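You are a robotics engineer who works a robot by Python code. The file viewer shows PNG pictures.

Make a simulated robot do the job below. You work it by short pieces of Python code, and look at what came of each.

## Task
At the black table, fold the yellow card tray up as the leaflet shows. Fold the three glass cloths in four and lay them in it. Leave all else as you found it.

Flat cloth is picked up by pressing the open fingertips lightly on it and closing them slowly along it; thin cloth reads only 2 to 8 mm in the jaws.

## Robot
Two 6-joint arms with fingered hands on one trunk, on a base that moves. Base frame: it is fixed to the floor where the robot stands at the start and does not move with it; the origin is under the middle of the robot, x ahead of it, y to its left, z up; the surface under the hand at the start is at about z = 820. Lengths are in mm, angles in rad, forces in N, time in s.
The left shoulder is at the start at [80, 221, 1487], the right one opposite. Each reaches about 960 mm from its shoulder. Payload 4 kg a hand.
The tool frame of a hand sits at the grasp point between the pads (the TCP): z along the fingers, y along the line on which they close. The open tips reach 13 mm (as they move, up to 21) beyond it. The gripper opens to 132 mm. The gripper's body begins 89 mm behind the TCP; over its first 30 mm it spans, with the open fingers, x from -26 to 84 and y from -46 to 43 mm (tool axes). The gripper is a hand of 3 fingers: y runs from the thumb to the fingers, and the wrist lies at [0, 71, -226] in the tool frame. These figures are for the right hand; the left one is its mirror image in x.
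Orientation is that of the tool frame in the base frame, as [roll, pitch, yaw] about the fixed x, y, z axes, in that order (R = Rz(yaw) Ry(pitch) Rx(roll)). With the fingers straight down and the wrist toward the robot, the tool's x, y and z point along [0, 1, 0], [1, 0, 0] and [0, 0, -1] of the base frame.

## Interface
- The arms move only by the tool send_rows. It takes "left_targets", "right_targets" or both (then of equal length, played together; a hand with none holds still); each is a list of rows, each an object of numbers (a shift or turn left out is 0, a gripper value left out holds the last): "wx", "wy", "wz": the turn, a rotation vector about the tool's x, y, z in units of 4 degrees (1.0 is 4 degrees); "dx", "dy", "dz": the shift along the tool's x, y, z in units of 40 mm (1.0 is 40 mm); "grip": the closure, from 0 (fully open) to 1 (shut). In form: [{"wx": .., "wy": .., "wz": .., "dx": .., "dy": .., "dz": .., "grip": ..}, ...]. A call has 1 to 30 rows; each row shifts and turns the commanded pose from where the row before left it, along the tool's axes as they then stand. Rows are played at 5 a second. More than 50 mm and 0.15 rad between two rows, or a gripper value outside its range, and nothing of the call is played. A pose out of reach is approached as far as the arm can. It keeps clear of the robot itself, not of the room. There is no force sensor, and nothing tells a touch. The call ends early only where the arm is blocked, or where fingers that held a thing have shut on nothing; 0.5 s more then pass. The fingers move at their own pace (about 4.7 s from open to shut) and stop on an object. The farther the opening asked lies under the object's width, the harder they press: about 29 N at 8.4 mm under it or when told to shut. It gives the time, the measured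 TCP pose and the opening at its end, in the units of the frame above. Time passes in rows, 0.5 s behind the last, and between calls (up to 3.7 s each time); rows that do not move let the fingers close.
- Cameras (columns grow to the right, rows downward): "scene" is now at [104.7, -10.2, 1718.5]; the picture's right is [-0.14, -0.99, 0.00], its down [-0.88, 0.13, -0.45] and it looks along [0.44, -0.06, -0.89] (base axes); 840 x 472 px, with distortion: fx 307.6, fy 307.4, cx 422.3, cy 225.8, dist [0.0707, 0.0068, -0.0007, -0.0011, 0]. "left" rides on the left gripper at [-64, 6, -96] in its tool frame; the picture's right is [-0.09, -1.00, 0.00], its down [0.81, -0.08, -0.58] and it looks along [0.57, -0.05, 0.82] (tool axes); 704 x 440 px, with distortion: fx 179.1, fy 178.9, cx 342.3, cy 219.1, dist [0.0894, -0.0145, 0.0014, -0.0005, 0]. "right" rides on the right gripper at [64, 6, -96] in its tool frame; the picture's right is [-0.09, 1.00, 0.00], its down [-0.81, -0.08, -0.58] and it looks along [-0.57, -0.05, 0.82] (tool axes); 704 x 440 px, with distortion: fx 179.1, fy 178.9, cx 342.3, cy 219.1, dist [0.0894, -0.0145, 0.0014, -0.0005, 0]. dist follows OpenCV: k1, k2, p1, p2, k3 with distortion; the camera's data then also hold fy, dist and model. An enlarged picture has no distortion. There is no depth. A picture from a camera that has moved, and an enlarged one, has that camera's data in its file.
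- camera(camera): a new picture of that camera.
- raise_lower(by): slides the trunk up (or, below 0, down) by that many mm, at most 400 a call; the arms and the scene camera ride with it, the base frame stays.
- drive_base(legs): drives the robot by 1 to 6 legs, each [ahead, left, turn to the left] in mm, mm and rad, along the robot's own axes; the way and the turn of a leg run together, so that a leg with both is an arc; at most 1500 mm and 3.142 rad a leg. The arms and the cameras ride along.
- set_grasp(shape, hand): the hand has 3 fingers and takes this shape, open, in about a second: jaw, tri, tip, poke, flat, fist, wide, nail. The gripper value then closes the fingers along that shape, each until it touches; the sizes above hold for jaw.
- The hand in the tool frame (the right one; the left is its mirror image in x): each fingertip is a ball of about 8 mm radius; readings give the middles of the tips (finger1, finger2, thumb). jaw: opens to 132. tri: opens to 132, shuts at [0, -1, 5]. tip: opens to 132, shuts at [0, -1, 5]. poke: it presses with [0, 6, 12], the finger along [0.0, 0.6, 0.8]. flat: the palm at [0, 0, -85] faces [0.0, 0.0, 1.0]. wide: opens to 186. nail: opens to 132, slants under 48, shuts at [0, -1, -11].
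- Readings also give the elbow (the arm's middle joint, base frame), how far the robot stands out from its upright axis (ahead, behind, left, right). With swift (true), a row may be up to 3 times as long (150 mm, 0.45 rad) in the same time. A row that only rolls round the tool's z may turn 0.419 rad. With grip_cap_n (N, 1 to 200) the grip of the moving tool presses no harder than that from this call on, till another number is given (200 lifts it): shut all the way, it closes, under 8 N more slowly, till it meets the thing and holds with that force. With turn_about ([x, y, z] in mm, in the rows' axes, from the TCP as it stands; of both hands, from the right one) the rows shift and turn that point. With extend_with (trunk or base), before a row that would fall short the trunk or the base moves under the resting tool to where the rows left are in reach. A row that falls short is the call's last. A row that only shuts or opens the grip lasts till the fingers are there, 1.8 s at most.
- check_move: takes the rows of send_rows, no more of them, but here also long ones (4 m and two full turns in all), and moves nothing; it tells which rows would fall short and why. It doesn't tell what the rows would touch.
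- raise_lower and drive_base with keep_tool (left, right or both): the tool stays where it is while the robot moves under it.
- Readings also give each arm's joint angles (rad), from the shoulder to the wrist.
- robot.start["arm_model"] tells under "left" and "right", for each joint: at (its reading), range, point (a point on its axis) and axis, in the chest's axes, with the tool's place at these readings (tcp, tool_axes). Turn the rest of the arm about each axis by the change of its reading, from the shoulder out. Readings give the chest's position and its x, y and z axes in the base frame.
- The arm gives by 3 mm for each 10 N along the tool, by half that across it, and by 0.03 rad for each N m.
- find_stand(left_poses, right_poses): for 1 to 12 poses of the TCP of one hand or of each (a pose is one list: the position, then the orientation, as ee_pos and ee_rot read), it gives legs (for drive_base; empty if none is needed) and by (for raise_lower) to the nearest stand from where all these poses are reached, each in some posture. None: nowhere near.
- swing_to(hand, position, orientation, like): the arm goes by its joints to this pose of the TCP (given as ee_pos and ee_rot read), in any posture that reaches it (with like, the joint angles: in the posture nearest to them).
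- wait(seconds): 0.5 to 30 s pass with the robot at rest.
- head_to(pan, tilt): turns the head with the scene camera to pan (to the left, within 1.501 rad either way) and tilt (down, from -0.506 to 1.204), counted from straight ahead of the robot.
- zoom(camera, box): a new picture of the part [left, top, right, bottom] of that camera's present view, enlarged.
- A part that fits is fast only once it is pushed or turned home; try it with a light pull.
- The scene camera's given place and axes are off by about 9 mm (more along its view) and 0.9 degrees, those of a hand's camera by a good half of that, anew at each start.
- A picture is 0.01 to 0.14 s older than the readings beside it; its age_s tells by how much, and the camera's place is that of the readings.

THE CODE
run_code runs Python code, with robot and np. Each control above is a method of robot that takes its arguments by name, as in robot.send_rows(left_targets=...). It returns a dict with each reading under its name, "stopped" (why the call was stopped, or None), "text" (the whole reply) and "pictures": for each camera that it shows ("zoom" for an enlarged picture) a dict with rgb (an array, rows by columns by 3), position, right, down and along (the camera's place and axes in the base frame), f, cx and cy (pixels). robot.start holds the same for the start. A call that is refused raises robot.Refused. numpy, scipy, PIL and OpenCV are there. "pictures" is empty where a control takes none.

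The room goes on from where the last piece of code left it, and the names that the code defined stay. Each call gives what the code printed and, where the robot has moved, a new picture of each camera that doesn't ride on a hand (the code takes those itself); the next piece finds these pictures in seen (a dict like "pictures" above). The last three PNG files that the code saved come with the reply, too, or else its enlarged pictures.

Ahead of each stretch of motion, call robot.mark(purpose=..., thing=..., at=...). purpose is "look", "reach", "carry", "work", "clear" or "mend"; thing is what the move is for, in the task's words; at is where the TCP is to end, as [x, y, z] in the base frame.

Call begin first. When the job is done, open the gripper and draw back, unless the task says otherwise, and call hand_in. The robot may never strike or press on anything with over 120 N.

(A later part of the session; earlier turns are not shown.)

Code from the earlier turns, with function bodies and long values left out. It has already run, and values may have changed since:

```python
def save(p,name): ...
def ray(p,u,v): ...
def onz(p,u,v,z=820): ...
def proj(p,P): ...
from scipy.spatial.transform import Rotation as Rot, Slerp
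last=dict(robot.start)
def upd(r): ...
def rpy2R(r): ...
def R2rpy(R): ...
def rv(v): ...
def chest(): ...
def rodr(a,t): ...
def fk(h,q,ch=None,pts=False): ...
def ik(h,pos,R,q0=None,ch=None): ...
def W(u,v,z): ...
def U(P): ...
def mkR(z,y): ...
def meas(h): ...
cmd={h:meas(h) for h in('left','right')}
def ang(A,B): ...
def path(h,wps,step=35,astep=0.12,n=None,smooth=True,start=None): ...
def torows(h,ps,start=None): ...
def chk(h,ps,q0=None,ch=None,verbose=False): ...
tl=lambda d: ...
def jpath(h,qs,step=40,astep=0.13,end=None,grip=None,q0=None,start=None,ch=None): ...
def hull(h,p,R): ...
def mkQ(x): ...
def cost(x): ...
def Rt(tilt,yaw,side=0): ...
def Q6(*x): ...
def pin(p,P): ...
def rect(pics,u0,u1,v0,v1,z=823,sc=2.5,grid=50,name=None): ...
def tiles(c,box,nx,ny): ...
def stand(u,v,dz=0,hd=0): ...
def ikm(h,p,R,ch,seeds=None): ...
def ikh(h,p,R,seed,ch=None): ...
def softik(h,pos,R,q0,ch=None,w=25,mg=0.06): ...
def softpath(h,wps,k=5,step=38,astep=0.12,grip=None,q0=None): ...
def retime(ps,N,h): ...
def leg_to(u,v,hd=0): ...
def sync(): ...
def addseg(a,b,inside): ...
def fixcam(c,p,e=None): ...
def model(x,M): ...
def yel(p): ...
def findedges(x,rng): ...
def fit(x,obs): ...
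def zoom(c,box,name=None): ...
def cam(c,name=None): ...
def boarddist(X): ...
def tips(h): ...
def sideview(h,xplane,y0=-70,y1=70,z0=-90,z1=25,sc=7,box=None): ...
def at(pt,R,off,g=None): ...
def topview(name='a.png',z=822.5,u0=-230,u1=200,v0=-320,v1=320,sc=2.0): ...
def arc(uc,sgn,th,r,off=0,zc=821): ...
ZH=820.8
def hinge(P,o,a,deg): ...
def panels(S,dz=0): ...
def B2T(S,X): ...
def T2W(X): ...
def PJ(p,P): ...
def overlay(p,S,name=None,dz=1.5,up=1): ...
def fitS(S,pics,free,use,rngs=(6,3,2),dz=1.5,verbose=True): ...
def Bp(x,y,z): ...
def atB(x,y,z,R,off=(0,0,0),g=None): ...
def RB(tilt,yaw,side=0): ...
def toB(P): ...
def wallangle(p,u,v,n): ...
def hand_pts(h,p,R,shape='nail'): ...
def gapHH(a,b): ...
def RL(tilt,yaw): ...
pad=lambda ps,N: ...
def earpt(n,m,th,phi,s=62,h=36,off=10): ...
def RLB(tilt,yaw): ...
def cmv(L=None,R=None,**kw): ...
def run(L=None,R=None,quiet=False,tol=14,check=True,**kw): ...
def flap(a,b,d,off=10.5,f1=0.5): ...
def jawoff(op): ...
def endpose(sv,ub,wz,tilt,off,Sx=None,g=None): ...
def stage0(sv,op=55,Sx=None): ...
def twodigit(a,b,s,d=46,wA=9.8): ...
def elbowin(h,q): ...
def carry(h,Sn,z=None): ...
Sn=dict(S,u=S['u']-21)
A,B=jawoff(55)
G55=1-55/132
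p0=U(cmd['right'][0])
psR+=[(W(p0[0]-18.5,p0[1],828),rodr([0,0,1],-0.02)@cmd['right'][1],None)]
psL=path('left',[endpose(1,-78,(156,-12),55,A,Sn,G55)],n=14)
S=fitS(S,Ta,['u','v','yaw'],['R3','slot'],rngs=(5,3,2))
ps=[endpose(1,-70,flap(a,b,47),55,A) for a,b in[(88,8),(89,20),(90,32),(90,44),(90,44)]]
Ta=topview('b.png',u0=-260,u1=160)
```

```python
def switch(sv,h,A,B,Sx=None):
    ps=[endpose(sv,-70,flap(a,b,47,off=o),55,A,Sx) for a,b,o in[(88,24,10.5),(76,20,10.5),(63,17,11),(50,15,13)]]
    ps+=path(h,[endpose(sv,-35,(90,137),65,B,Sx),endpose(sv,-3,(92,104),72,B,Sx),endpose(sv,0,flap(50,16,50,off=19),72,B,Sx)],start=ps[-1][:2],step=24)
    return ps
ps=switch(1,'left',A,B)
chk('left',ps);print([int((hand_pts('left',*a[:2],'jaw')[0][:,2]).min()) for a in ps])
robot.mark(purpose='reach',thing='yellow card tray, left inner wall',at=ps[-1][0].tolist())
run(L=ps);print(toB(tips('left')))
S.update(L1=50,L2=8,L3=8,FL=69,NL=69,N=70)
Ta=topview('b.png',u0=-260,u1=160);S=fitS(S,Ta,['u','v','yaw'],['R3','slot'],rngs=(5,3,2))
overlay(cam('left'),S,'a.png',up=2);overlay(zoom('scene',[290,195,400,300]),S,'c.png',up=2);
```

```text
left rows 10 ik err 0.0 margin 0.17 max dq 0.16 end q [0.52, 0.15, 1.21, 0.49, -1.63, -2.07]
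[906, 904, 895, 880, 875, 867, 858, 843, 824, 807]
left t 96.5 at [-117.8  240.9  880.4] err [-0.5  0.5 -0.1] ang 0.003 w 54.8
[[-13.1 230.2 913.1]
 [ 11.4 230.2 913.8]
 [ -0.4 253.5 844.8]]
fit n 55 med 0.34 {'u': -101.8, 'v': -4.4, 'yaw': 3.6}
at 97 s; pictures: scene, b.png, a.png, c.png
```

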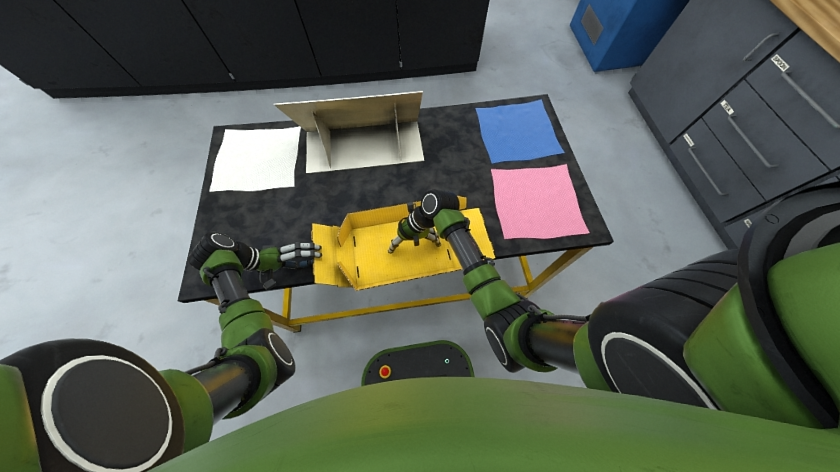

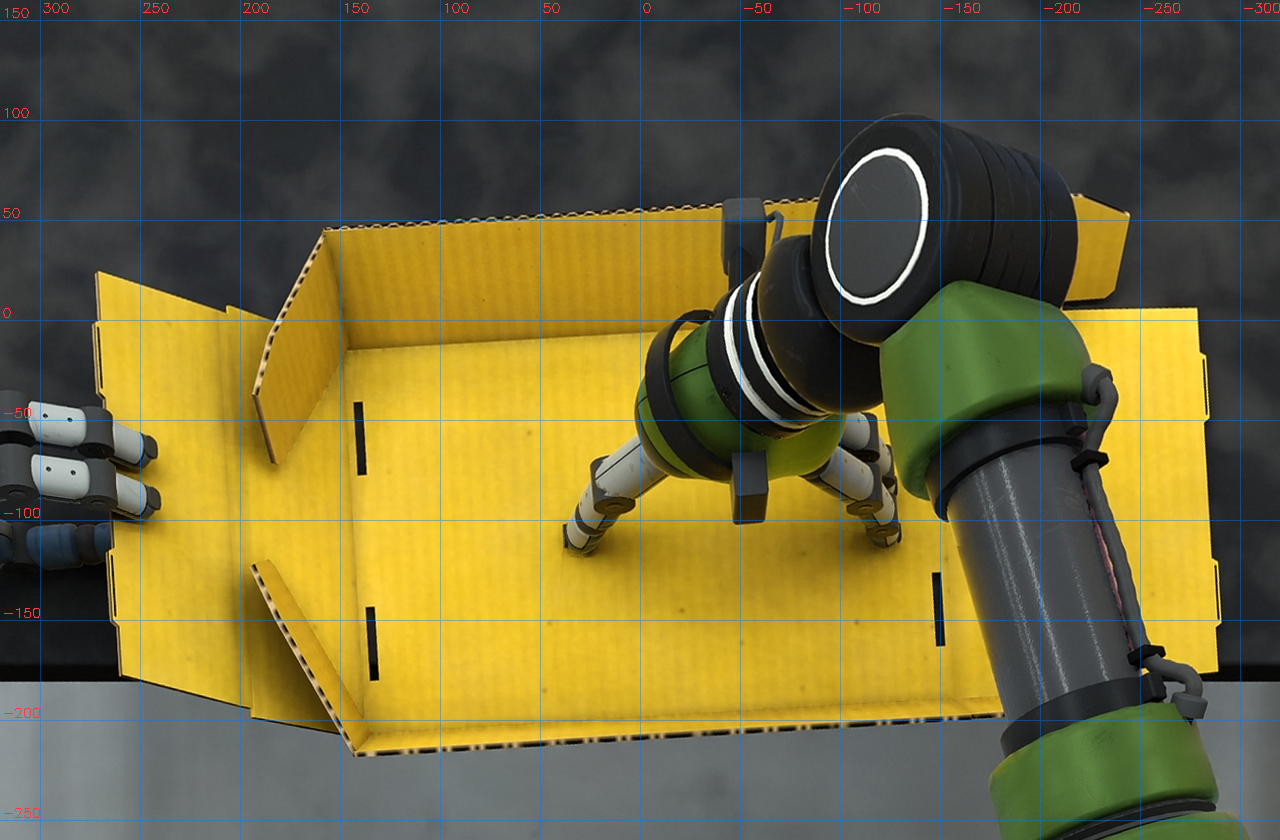

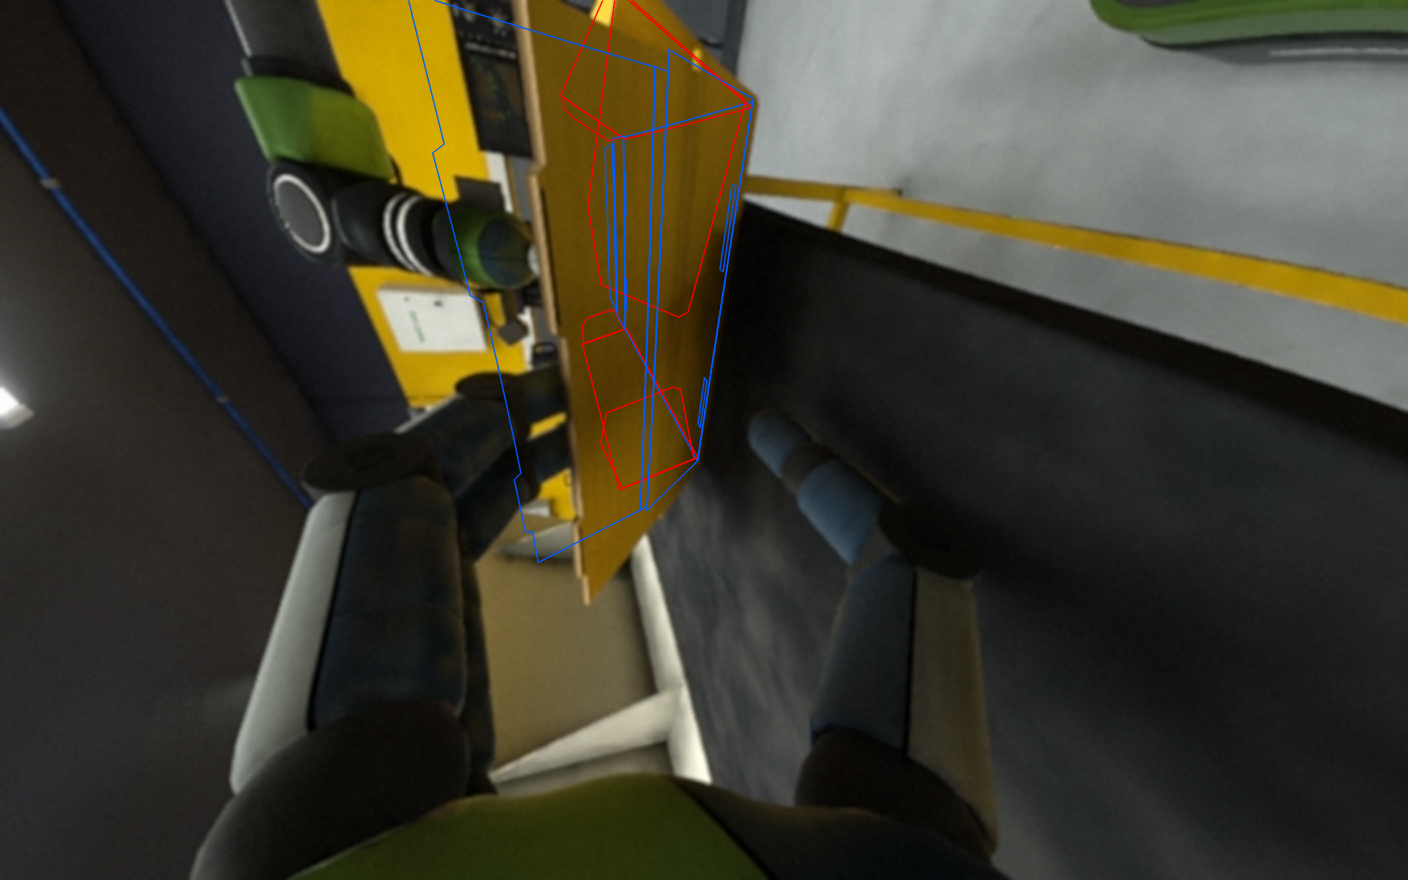

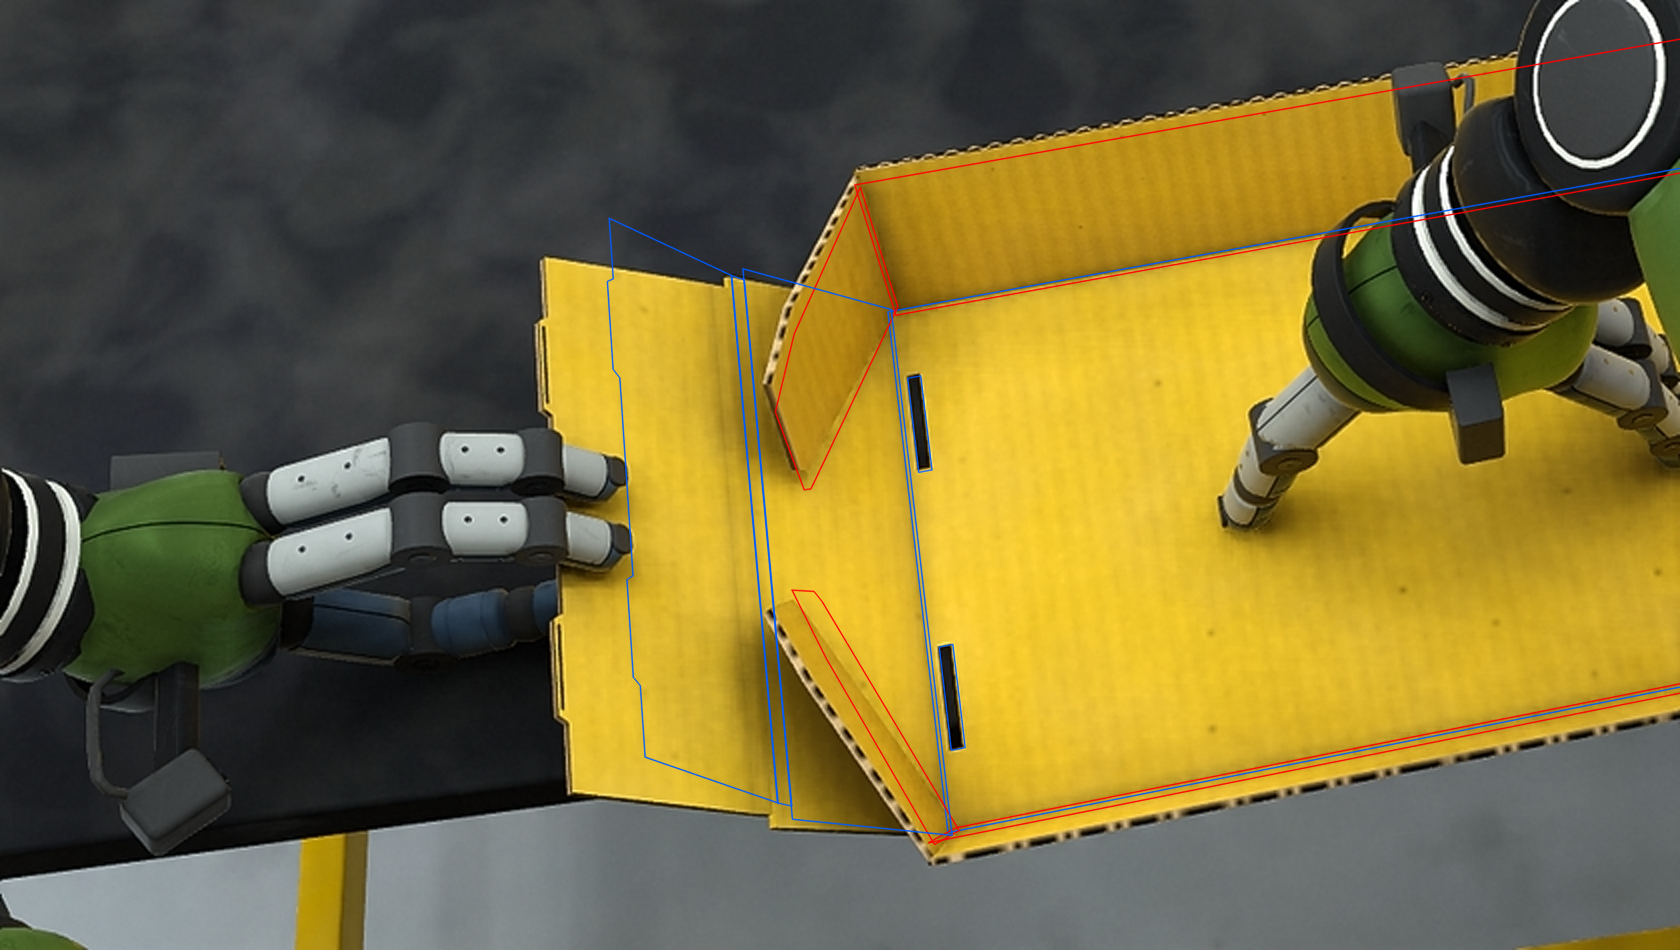

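```python
def roll(sv,seq,s=71.4,tmax=72,Bo=None,wA=9.8,off=11.5):
    out=[]
    for a,b,d,tm in seq:
        Bp_=flap(a,b,d,off=off);dw=wA-Bp_[0]
        t=np.degrees(np.arccos(np.clip(dw/s,-1,1)));t=min(t,tm)
        out.append(endpose(sv,0,Bp_,t,B if Bo is None else Bo))
    return out
ps=path('left',[endpose(1,0,(120,104),68,B),endpose(1,0,(122,84),62,B),endpose(1,0,(104,75),60,B)],step=20)
ps2=roll(1,[(49,0,50,60),(57,1,51,64),(66,4,52,68),(75,9,53,71),(83,15,53,72),(88,25,53,72),(89,38,53,72)])
chk('left',ps+ps2)
print([int(U(a[0]+a[1]@A)[2]) for a in ps+ps2])
robot.mark(purpose='mend',thing='yellow card tray, left inner wall',at=ps[-1][0].tolist())
run(L=ps)
S.update(L1=48,L2=0,L3=0,N=66,F=66)
overlay(cam('left'),S,'a.png',up=2);overlay(zoom('scene',[290,195,400,300]),S,'c.png',up=2);
```

```text
left rows 12 ik err 0.0 margin 0.32 max dq 0.16 end q [0.22, 0.01, 1.57, 0.38, -1.64, -1.72]
[855, 858, 856, 840, 834, 841, 852, 863, 872, 876, 875, 876]
left t 98.0 at [-119.4  269.1  867.7] err [-0.4  0.2 -0.1] ang 0.005 w 54.8
at 98 s; pictures: scene, a.png, c.png
```

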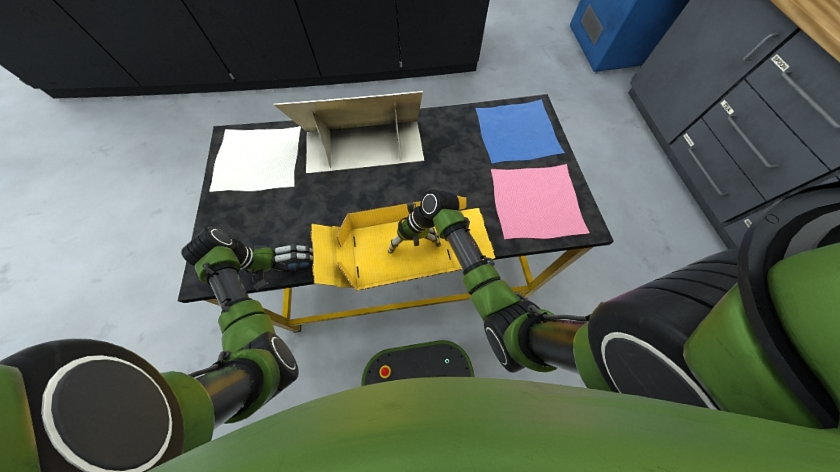

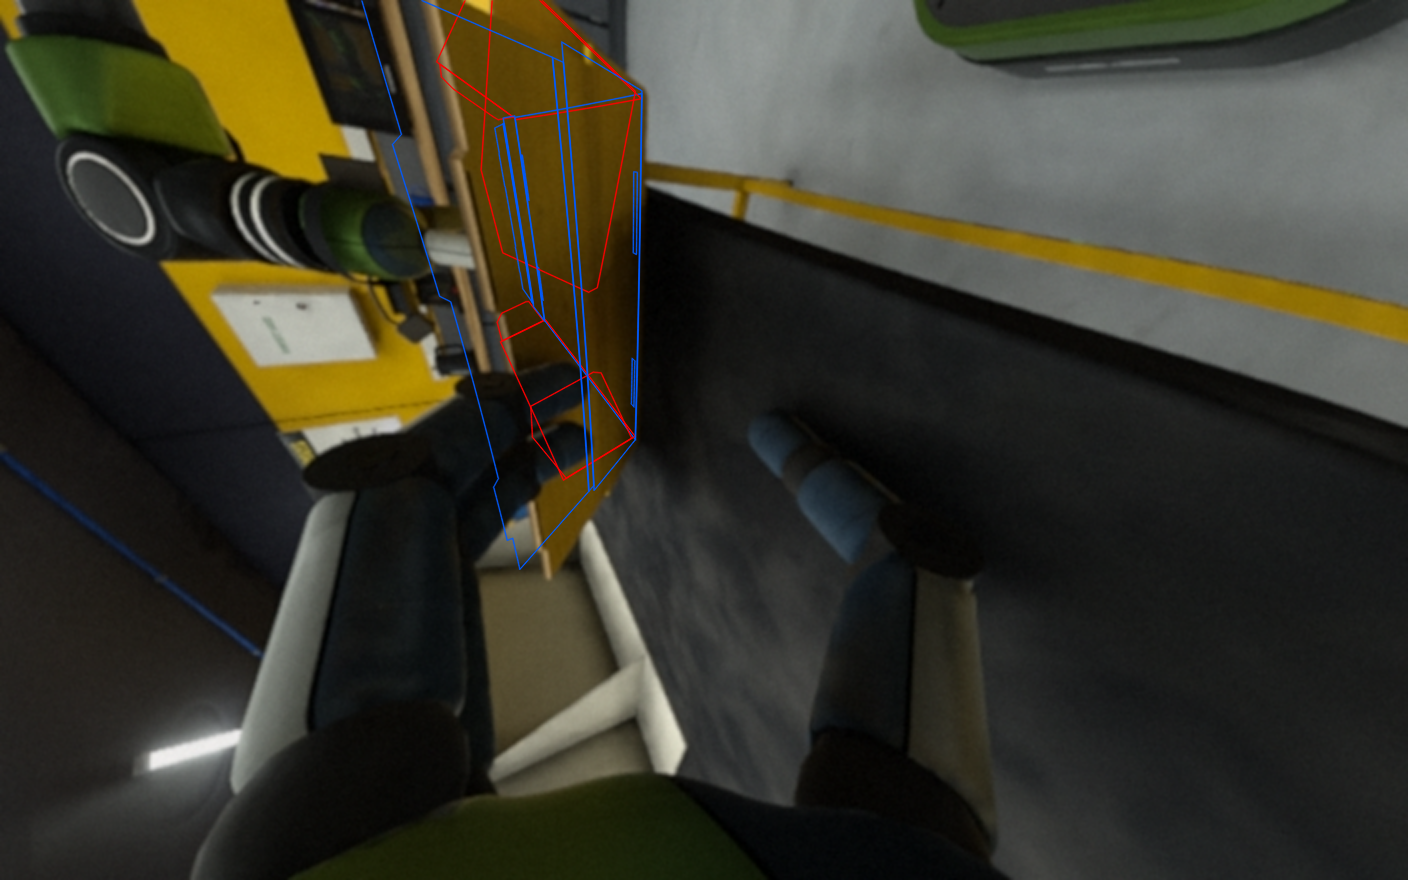

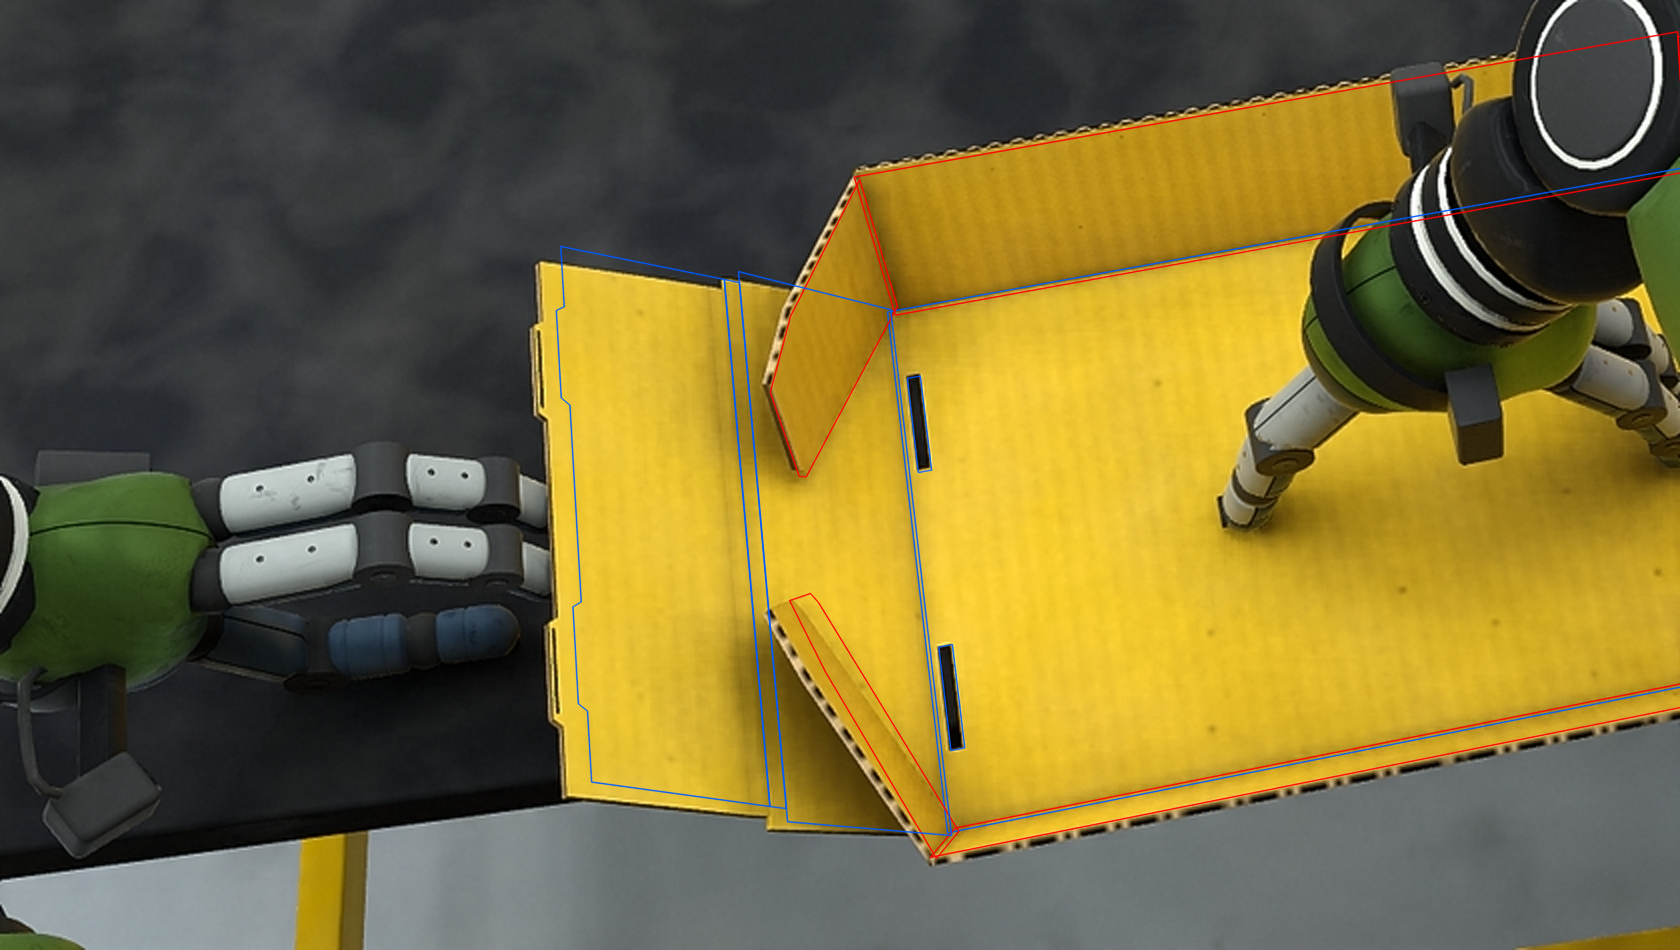

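```python
ps2=[endpose(1,0,flap(43,2,50,off=12.5),60,B)]+roll(1,[(49,1,49,61),(57,2,50,64),(66,4,52,68),(75,9,53,71),(83,15,53,72),(88,25,53,72),(89,38,53,72),(89,50,52,72),(89,50,52,72)])
robot.mark(purpose='work',thing='yellow card tray, left inner wall',at=ps2[-1][0].tolist())
run(L=ps2);print(toB(tips('left')))
S.update(L1=94,L2=22,L3=22,FL=98,NL=98)
overlay(cam('left'),S,'a.png',up=2);overlay(zoom('scene',[300,195,410,300]),S,'c.png',up=2);
```

```text
Traceback (most recent call last):
  File "code61", line 4, in <module>
    run(L=ps2);print(toB(tips('left')))
    ~~~^^^^^^^
  File "code51", line 23, in run
    r=upd(robot.send_rows(**a,**kw));bad=bool(r['stopped']) or 'short' in r['text']
          ~~~~~~~~~~~~~~~^^^^^^^^^^
Refused: row 8 steps farther than a row can; nothing moved
at 98 s; pictures: scene
```

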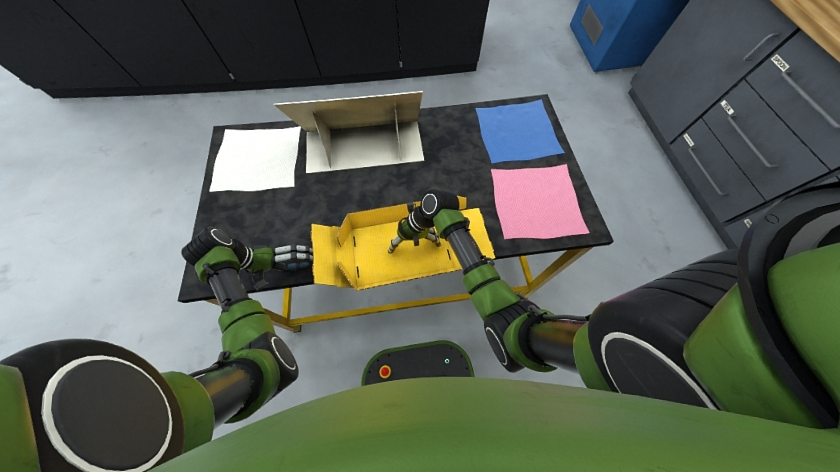

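```python
def dens(h,ps,step=48,astep=0.14):
    out=[];p,R=cmd[h]
    for (p1,R1,g) in ps:
        n=int(np.ceil(max(np.linalg.norm(p1-p)/step,ang(R,R1)/astep,1e-6)))
        w=Rot.from_matrix(R.T@R1).as_rotvec()
        for k in range(1,n+1): out.append((p+(p1-p)*k/n,R@rv(w*k/n),g))
        p,R=p1,R1
    return out
ps2=dens('left',ps2,astep=0.1)
run(L=ps2);print(toB(tips('left')))
S.update(L1=94,L2=22,L3=22,FL=98,NL=98)
overlay(cam('left'),S,'a.png',up=2);overlay(zoom('scene',[300,195,410,300]),S,'c.png',up=2);
```

```text
left t 101.0 at [-111.   136.   908.2] err [-0.4  0.7  0.8] ang 0.004 w 55.0
[[-12.7 115.8 932.6]
 [ 11.4 115.3 934.9]
 [ -0.  159.4 877. ]]
at 101 s; pictures: scene, a.png, c.png
```

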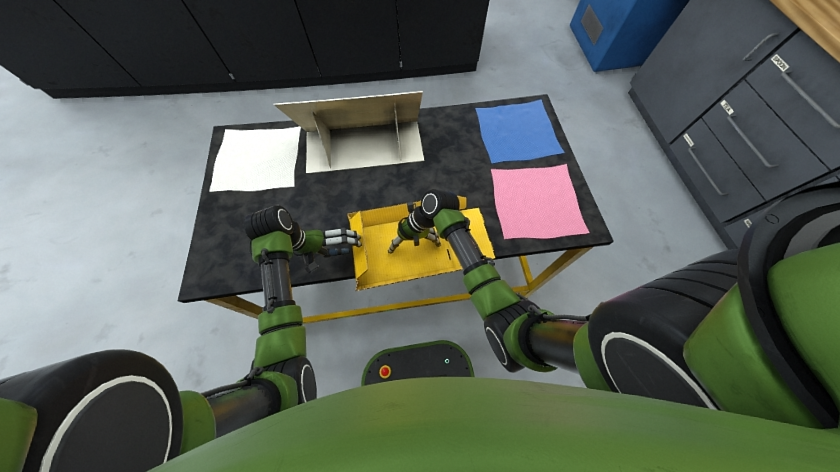

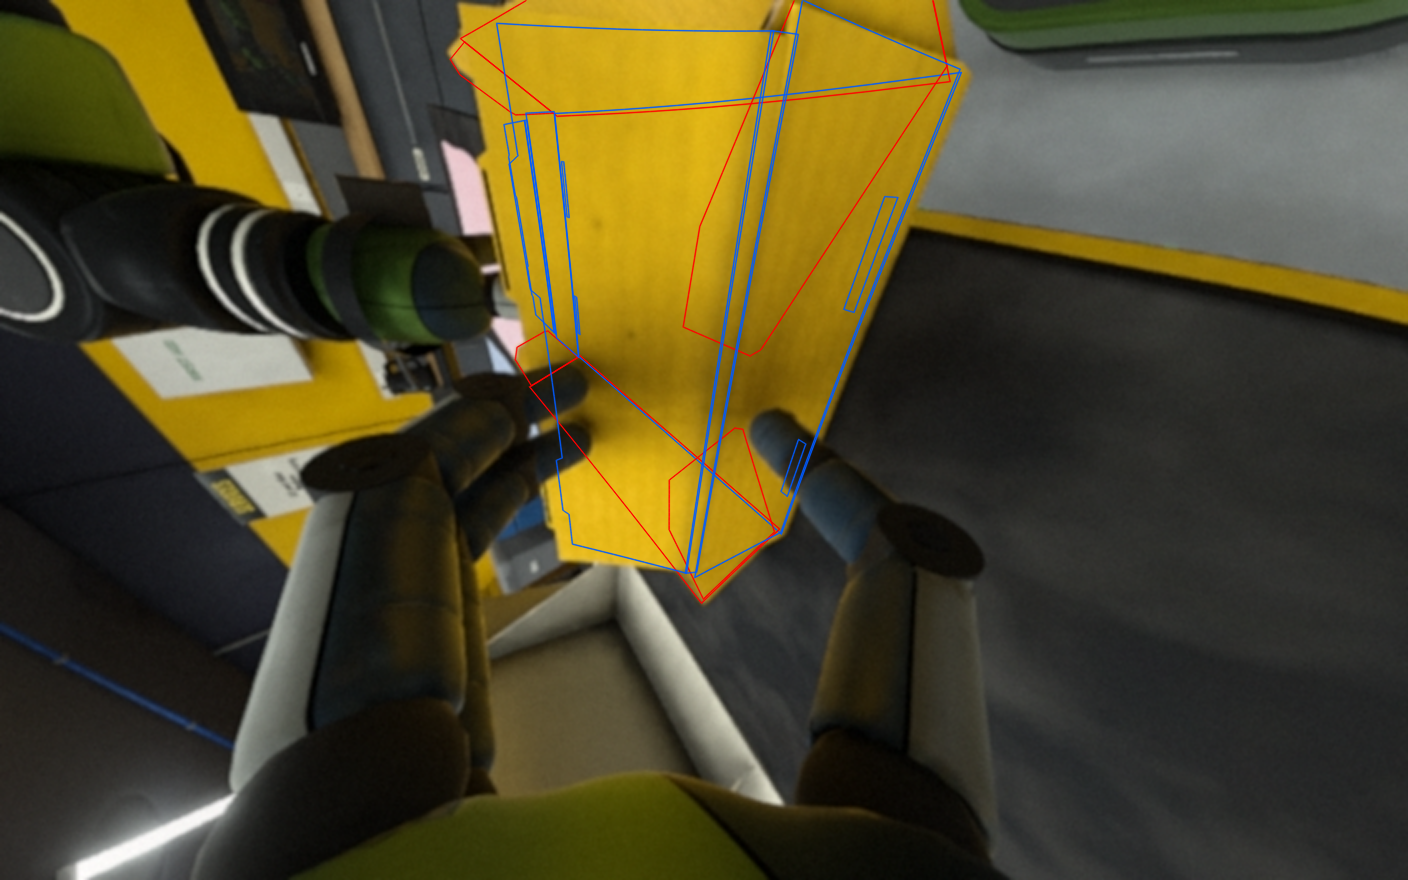

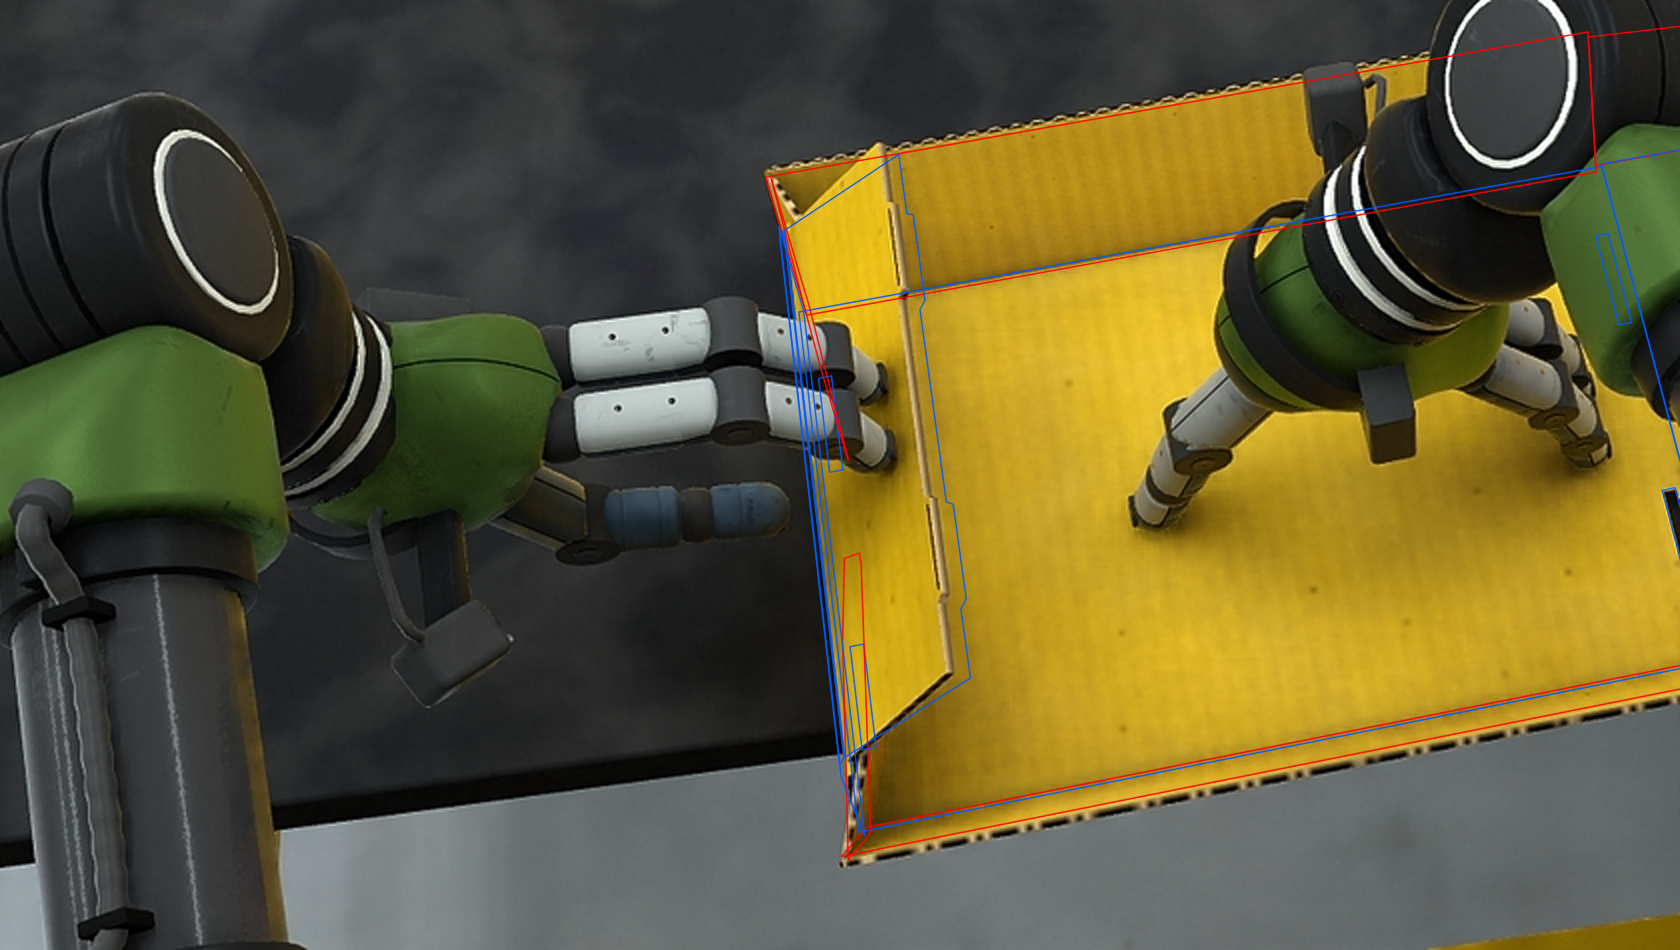

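```python
ps2=dens('left',roll(1,[(89,58,51,72),(89,66,50,72),(89,74,49,72),(89,80,48,72),(89,80,48,72)]),astep=0.1)
run(L=ps2);print(toB(tips('left')))
S.update(L1=97,L2=33,L3=33,FL=105,NL=105,N=72,F=72)
overlay(cam('left'),S,'a.png',up=2);overlay(zoom('scene',[300,195,410,300]),S,'c.png',up=2);overlay(cam('right'),S,'b.png',up=2);
```

```text
left t 102.7 at [-109.8  127.1  895.6] err [0.3 0.2 3.1] ang 0.013 w 54.8
[[-11.3  99.  912.5]
 [ 12.3 100.5 912.8]
 [  0.6 158.4 870.8]]
at 103 s; pictures: scene, a.png, c.png, b.png
```

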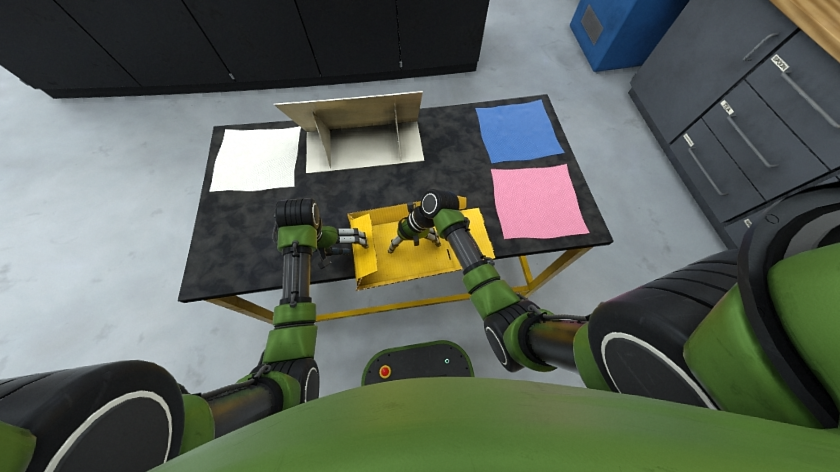

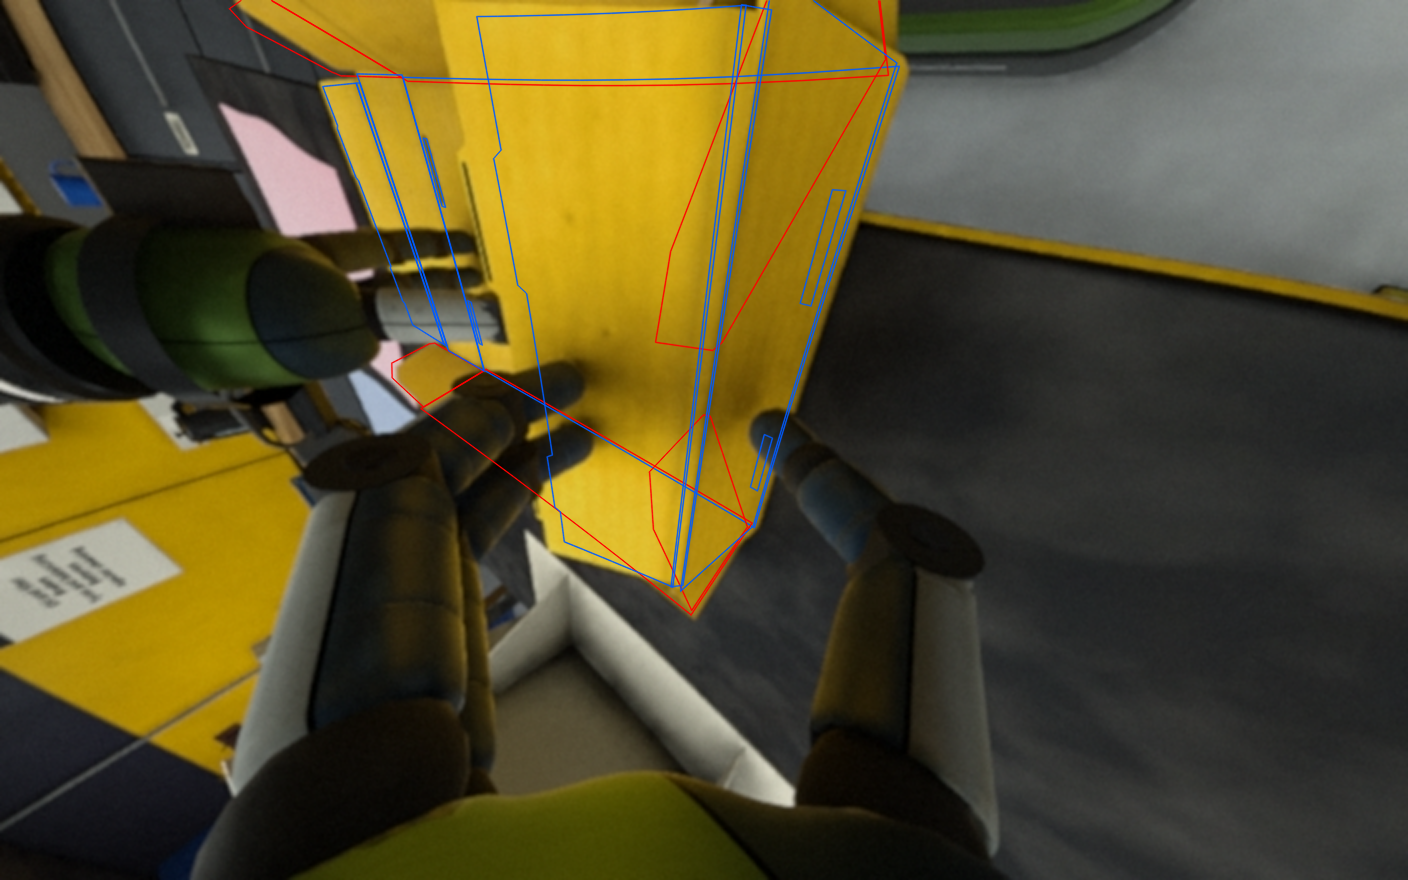

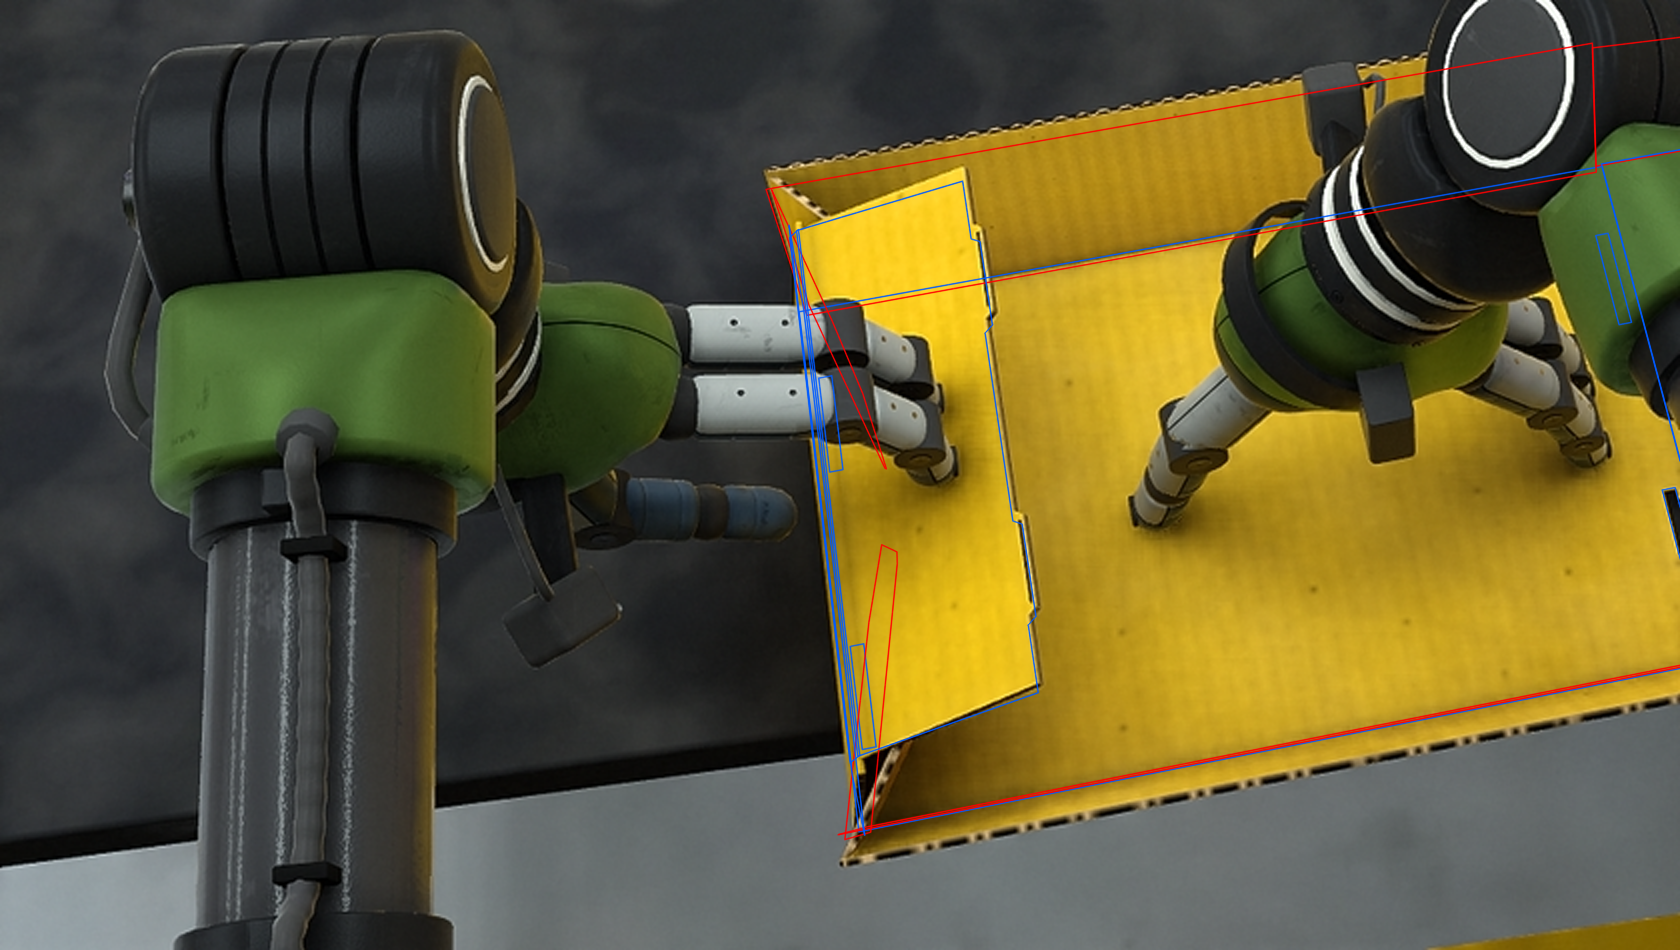

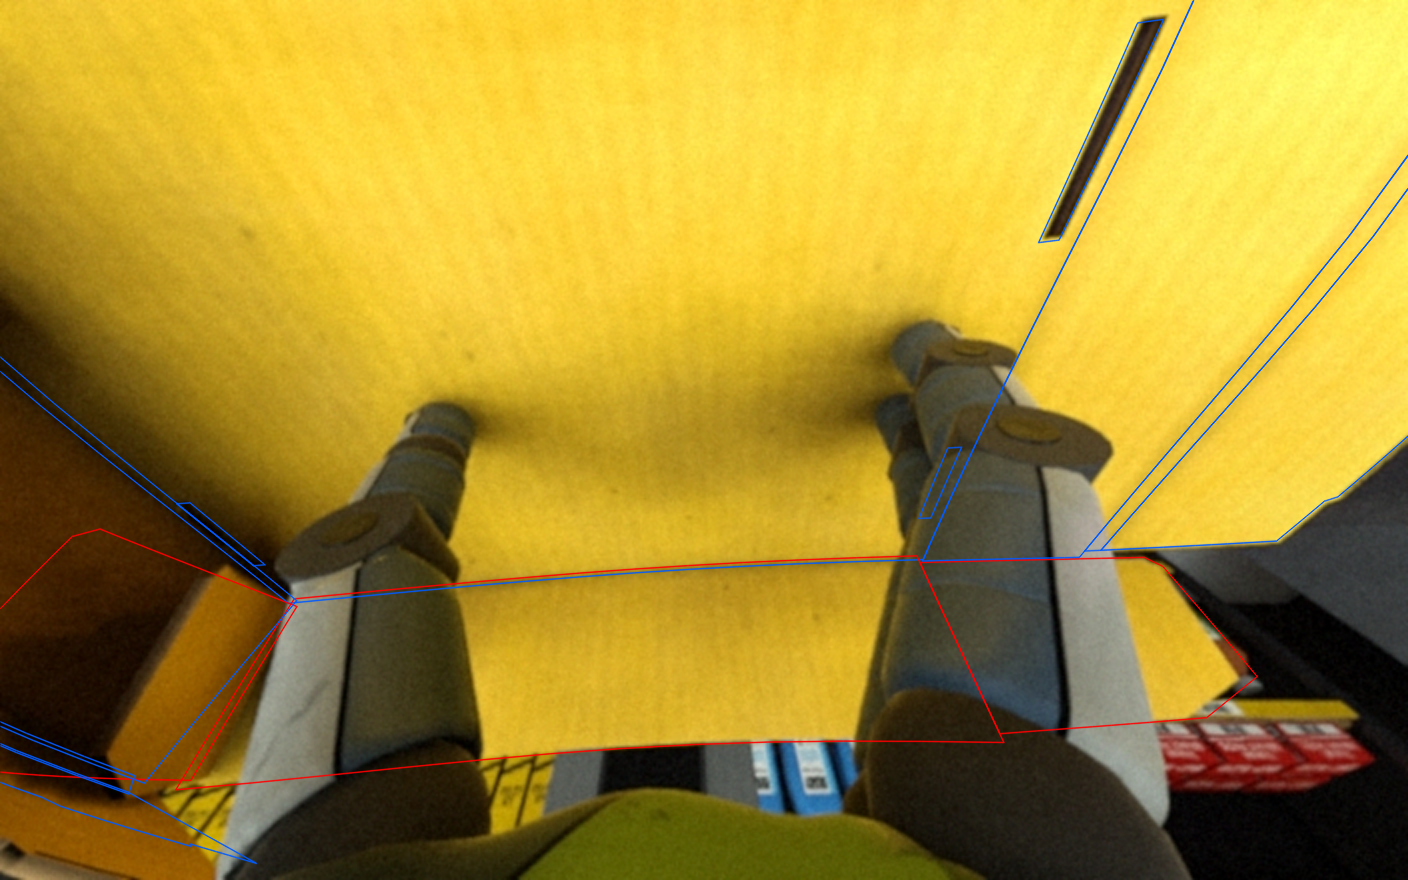

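```python
def gp(op): return 1-op/132
def wz(h,sv):
    t=toB(tips(h));return np.stack([t[:,0],sv*t[:,1]-148,t[:,2]-ZH],1)
def bpose(sv,Bw,op,tilt,ub=0): return endpose(sv,ub,Bw,tilt,jawoff(op)[1],None,gp(op))
print(wz('left',1))
seq=[((-48,87.5),58.5,38),((-48,86),62,40),((-47.5,84.5),65.5,42.5),((-47,83),69,45),((-46,82),69,46),((-44.5,81),69,47),((-43,80.5),69,48),((-42,80.3),69,49),((-42,80.3),69,49)]
ps=[bpose(1,*s) for s in seq]
print([np.round(toB(U(p+R@jawoff(s[1])[0]))[0][1:]-[148,ZH]).tolist() for (p,R,g),s in zip(ps,seq)])
run(L=ps);print(wz('left',1))
S.update(L1=89,L2=41,L3=41,FL=128,NL=128,N=68,F=68)
overlay(cam('left'),S,'a.png',up=2);overlay(zoom('scene',[300,195,410,300]),S,'c.png',up=2);overlay(cam('right'),S,'b.png',up=2);
```

```text
[[-11.3 -49.   91.7]
 [ 12.3 -47.5  92. ]
 [  0.6  10.4  50. ]]
[[11.0, 42.0], [12.0, 36.0], [13.0, 30.0], [14.0, 23.0], [14.0, 21.0], [14.0, 19.0], [15.0, 17.0], [14.0, 16.0], [14.0, 16.0]]
left t 105.1 at [-109.9  132.8  875.2] err [0.5 0.1 2.7] ang 0.008 w 70.4
[[-12.  -42.6  85.2]
 [ 12.6 -43.7  84.8]
 [  0.6  14.5  19.2]]
at 105 s; pictures: scene, a.png, c.png, b.png
```

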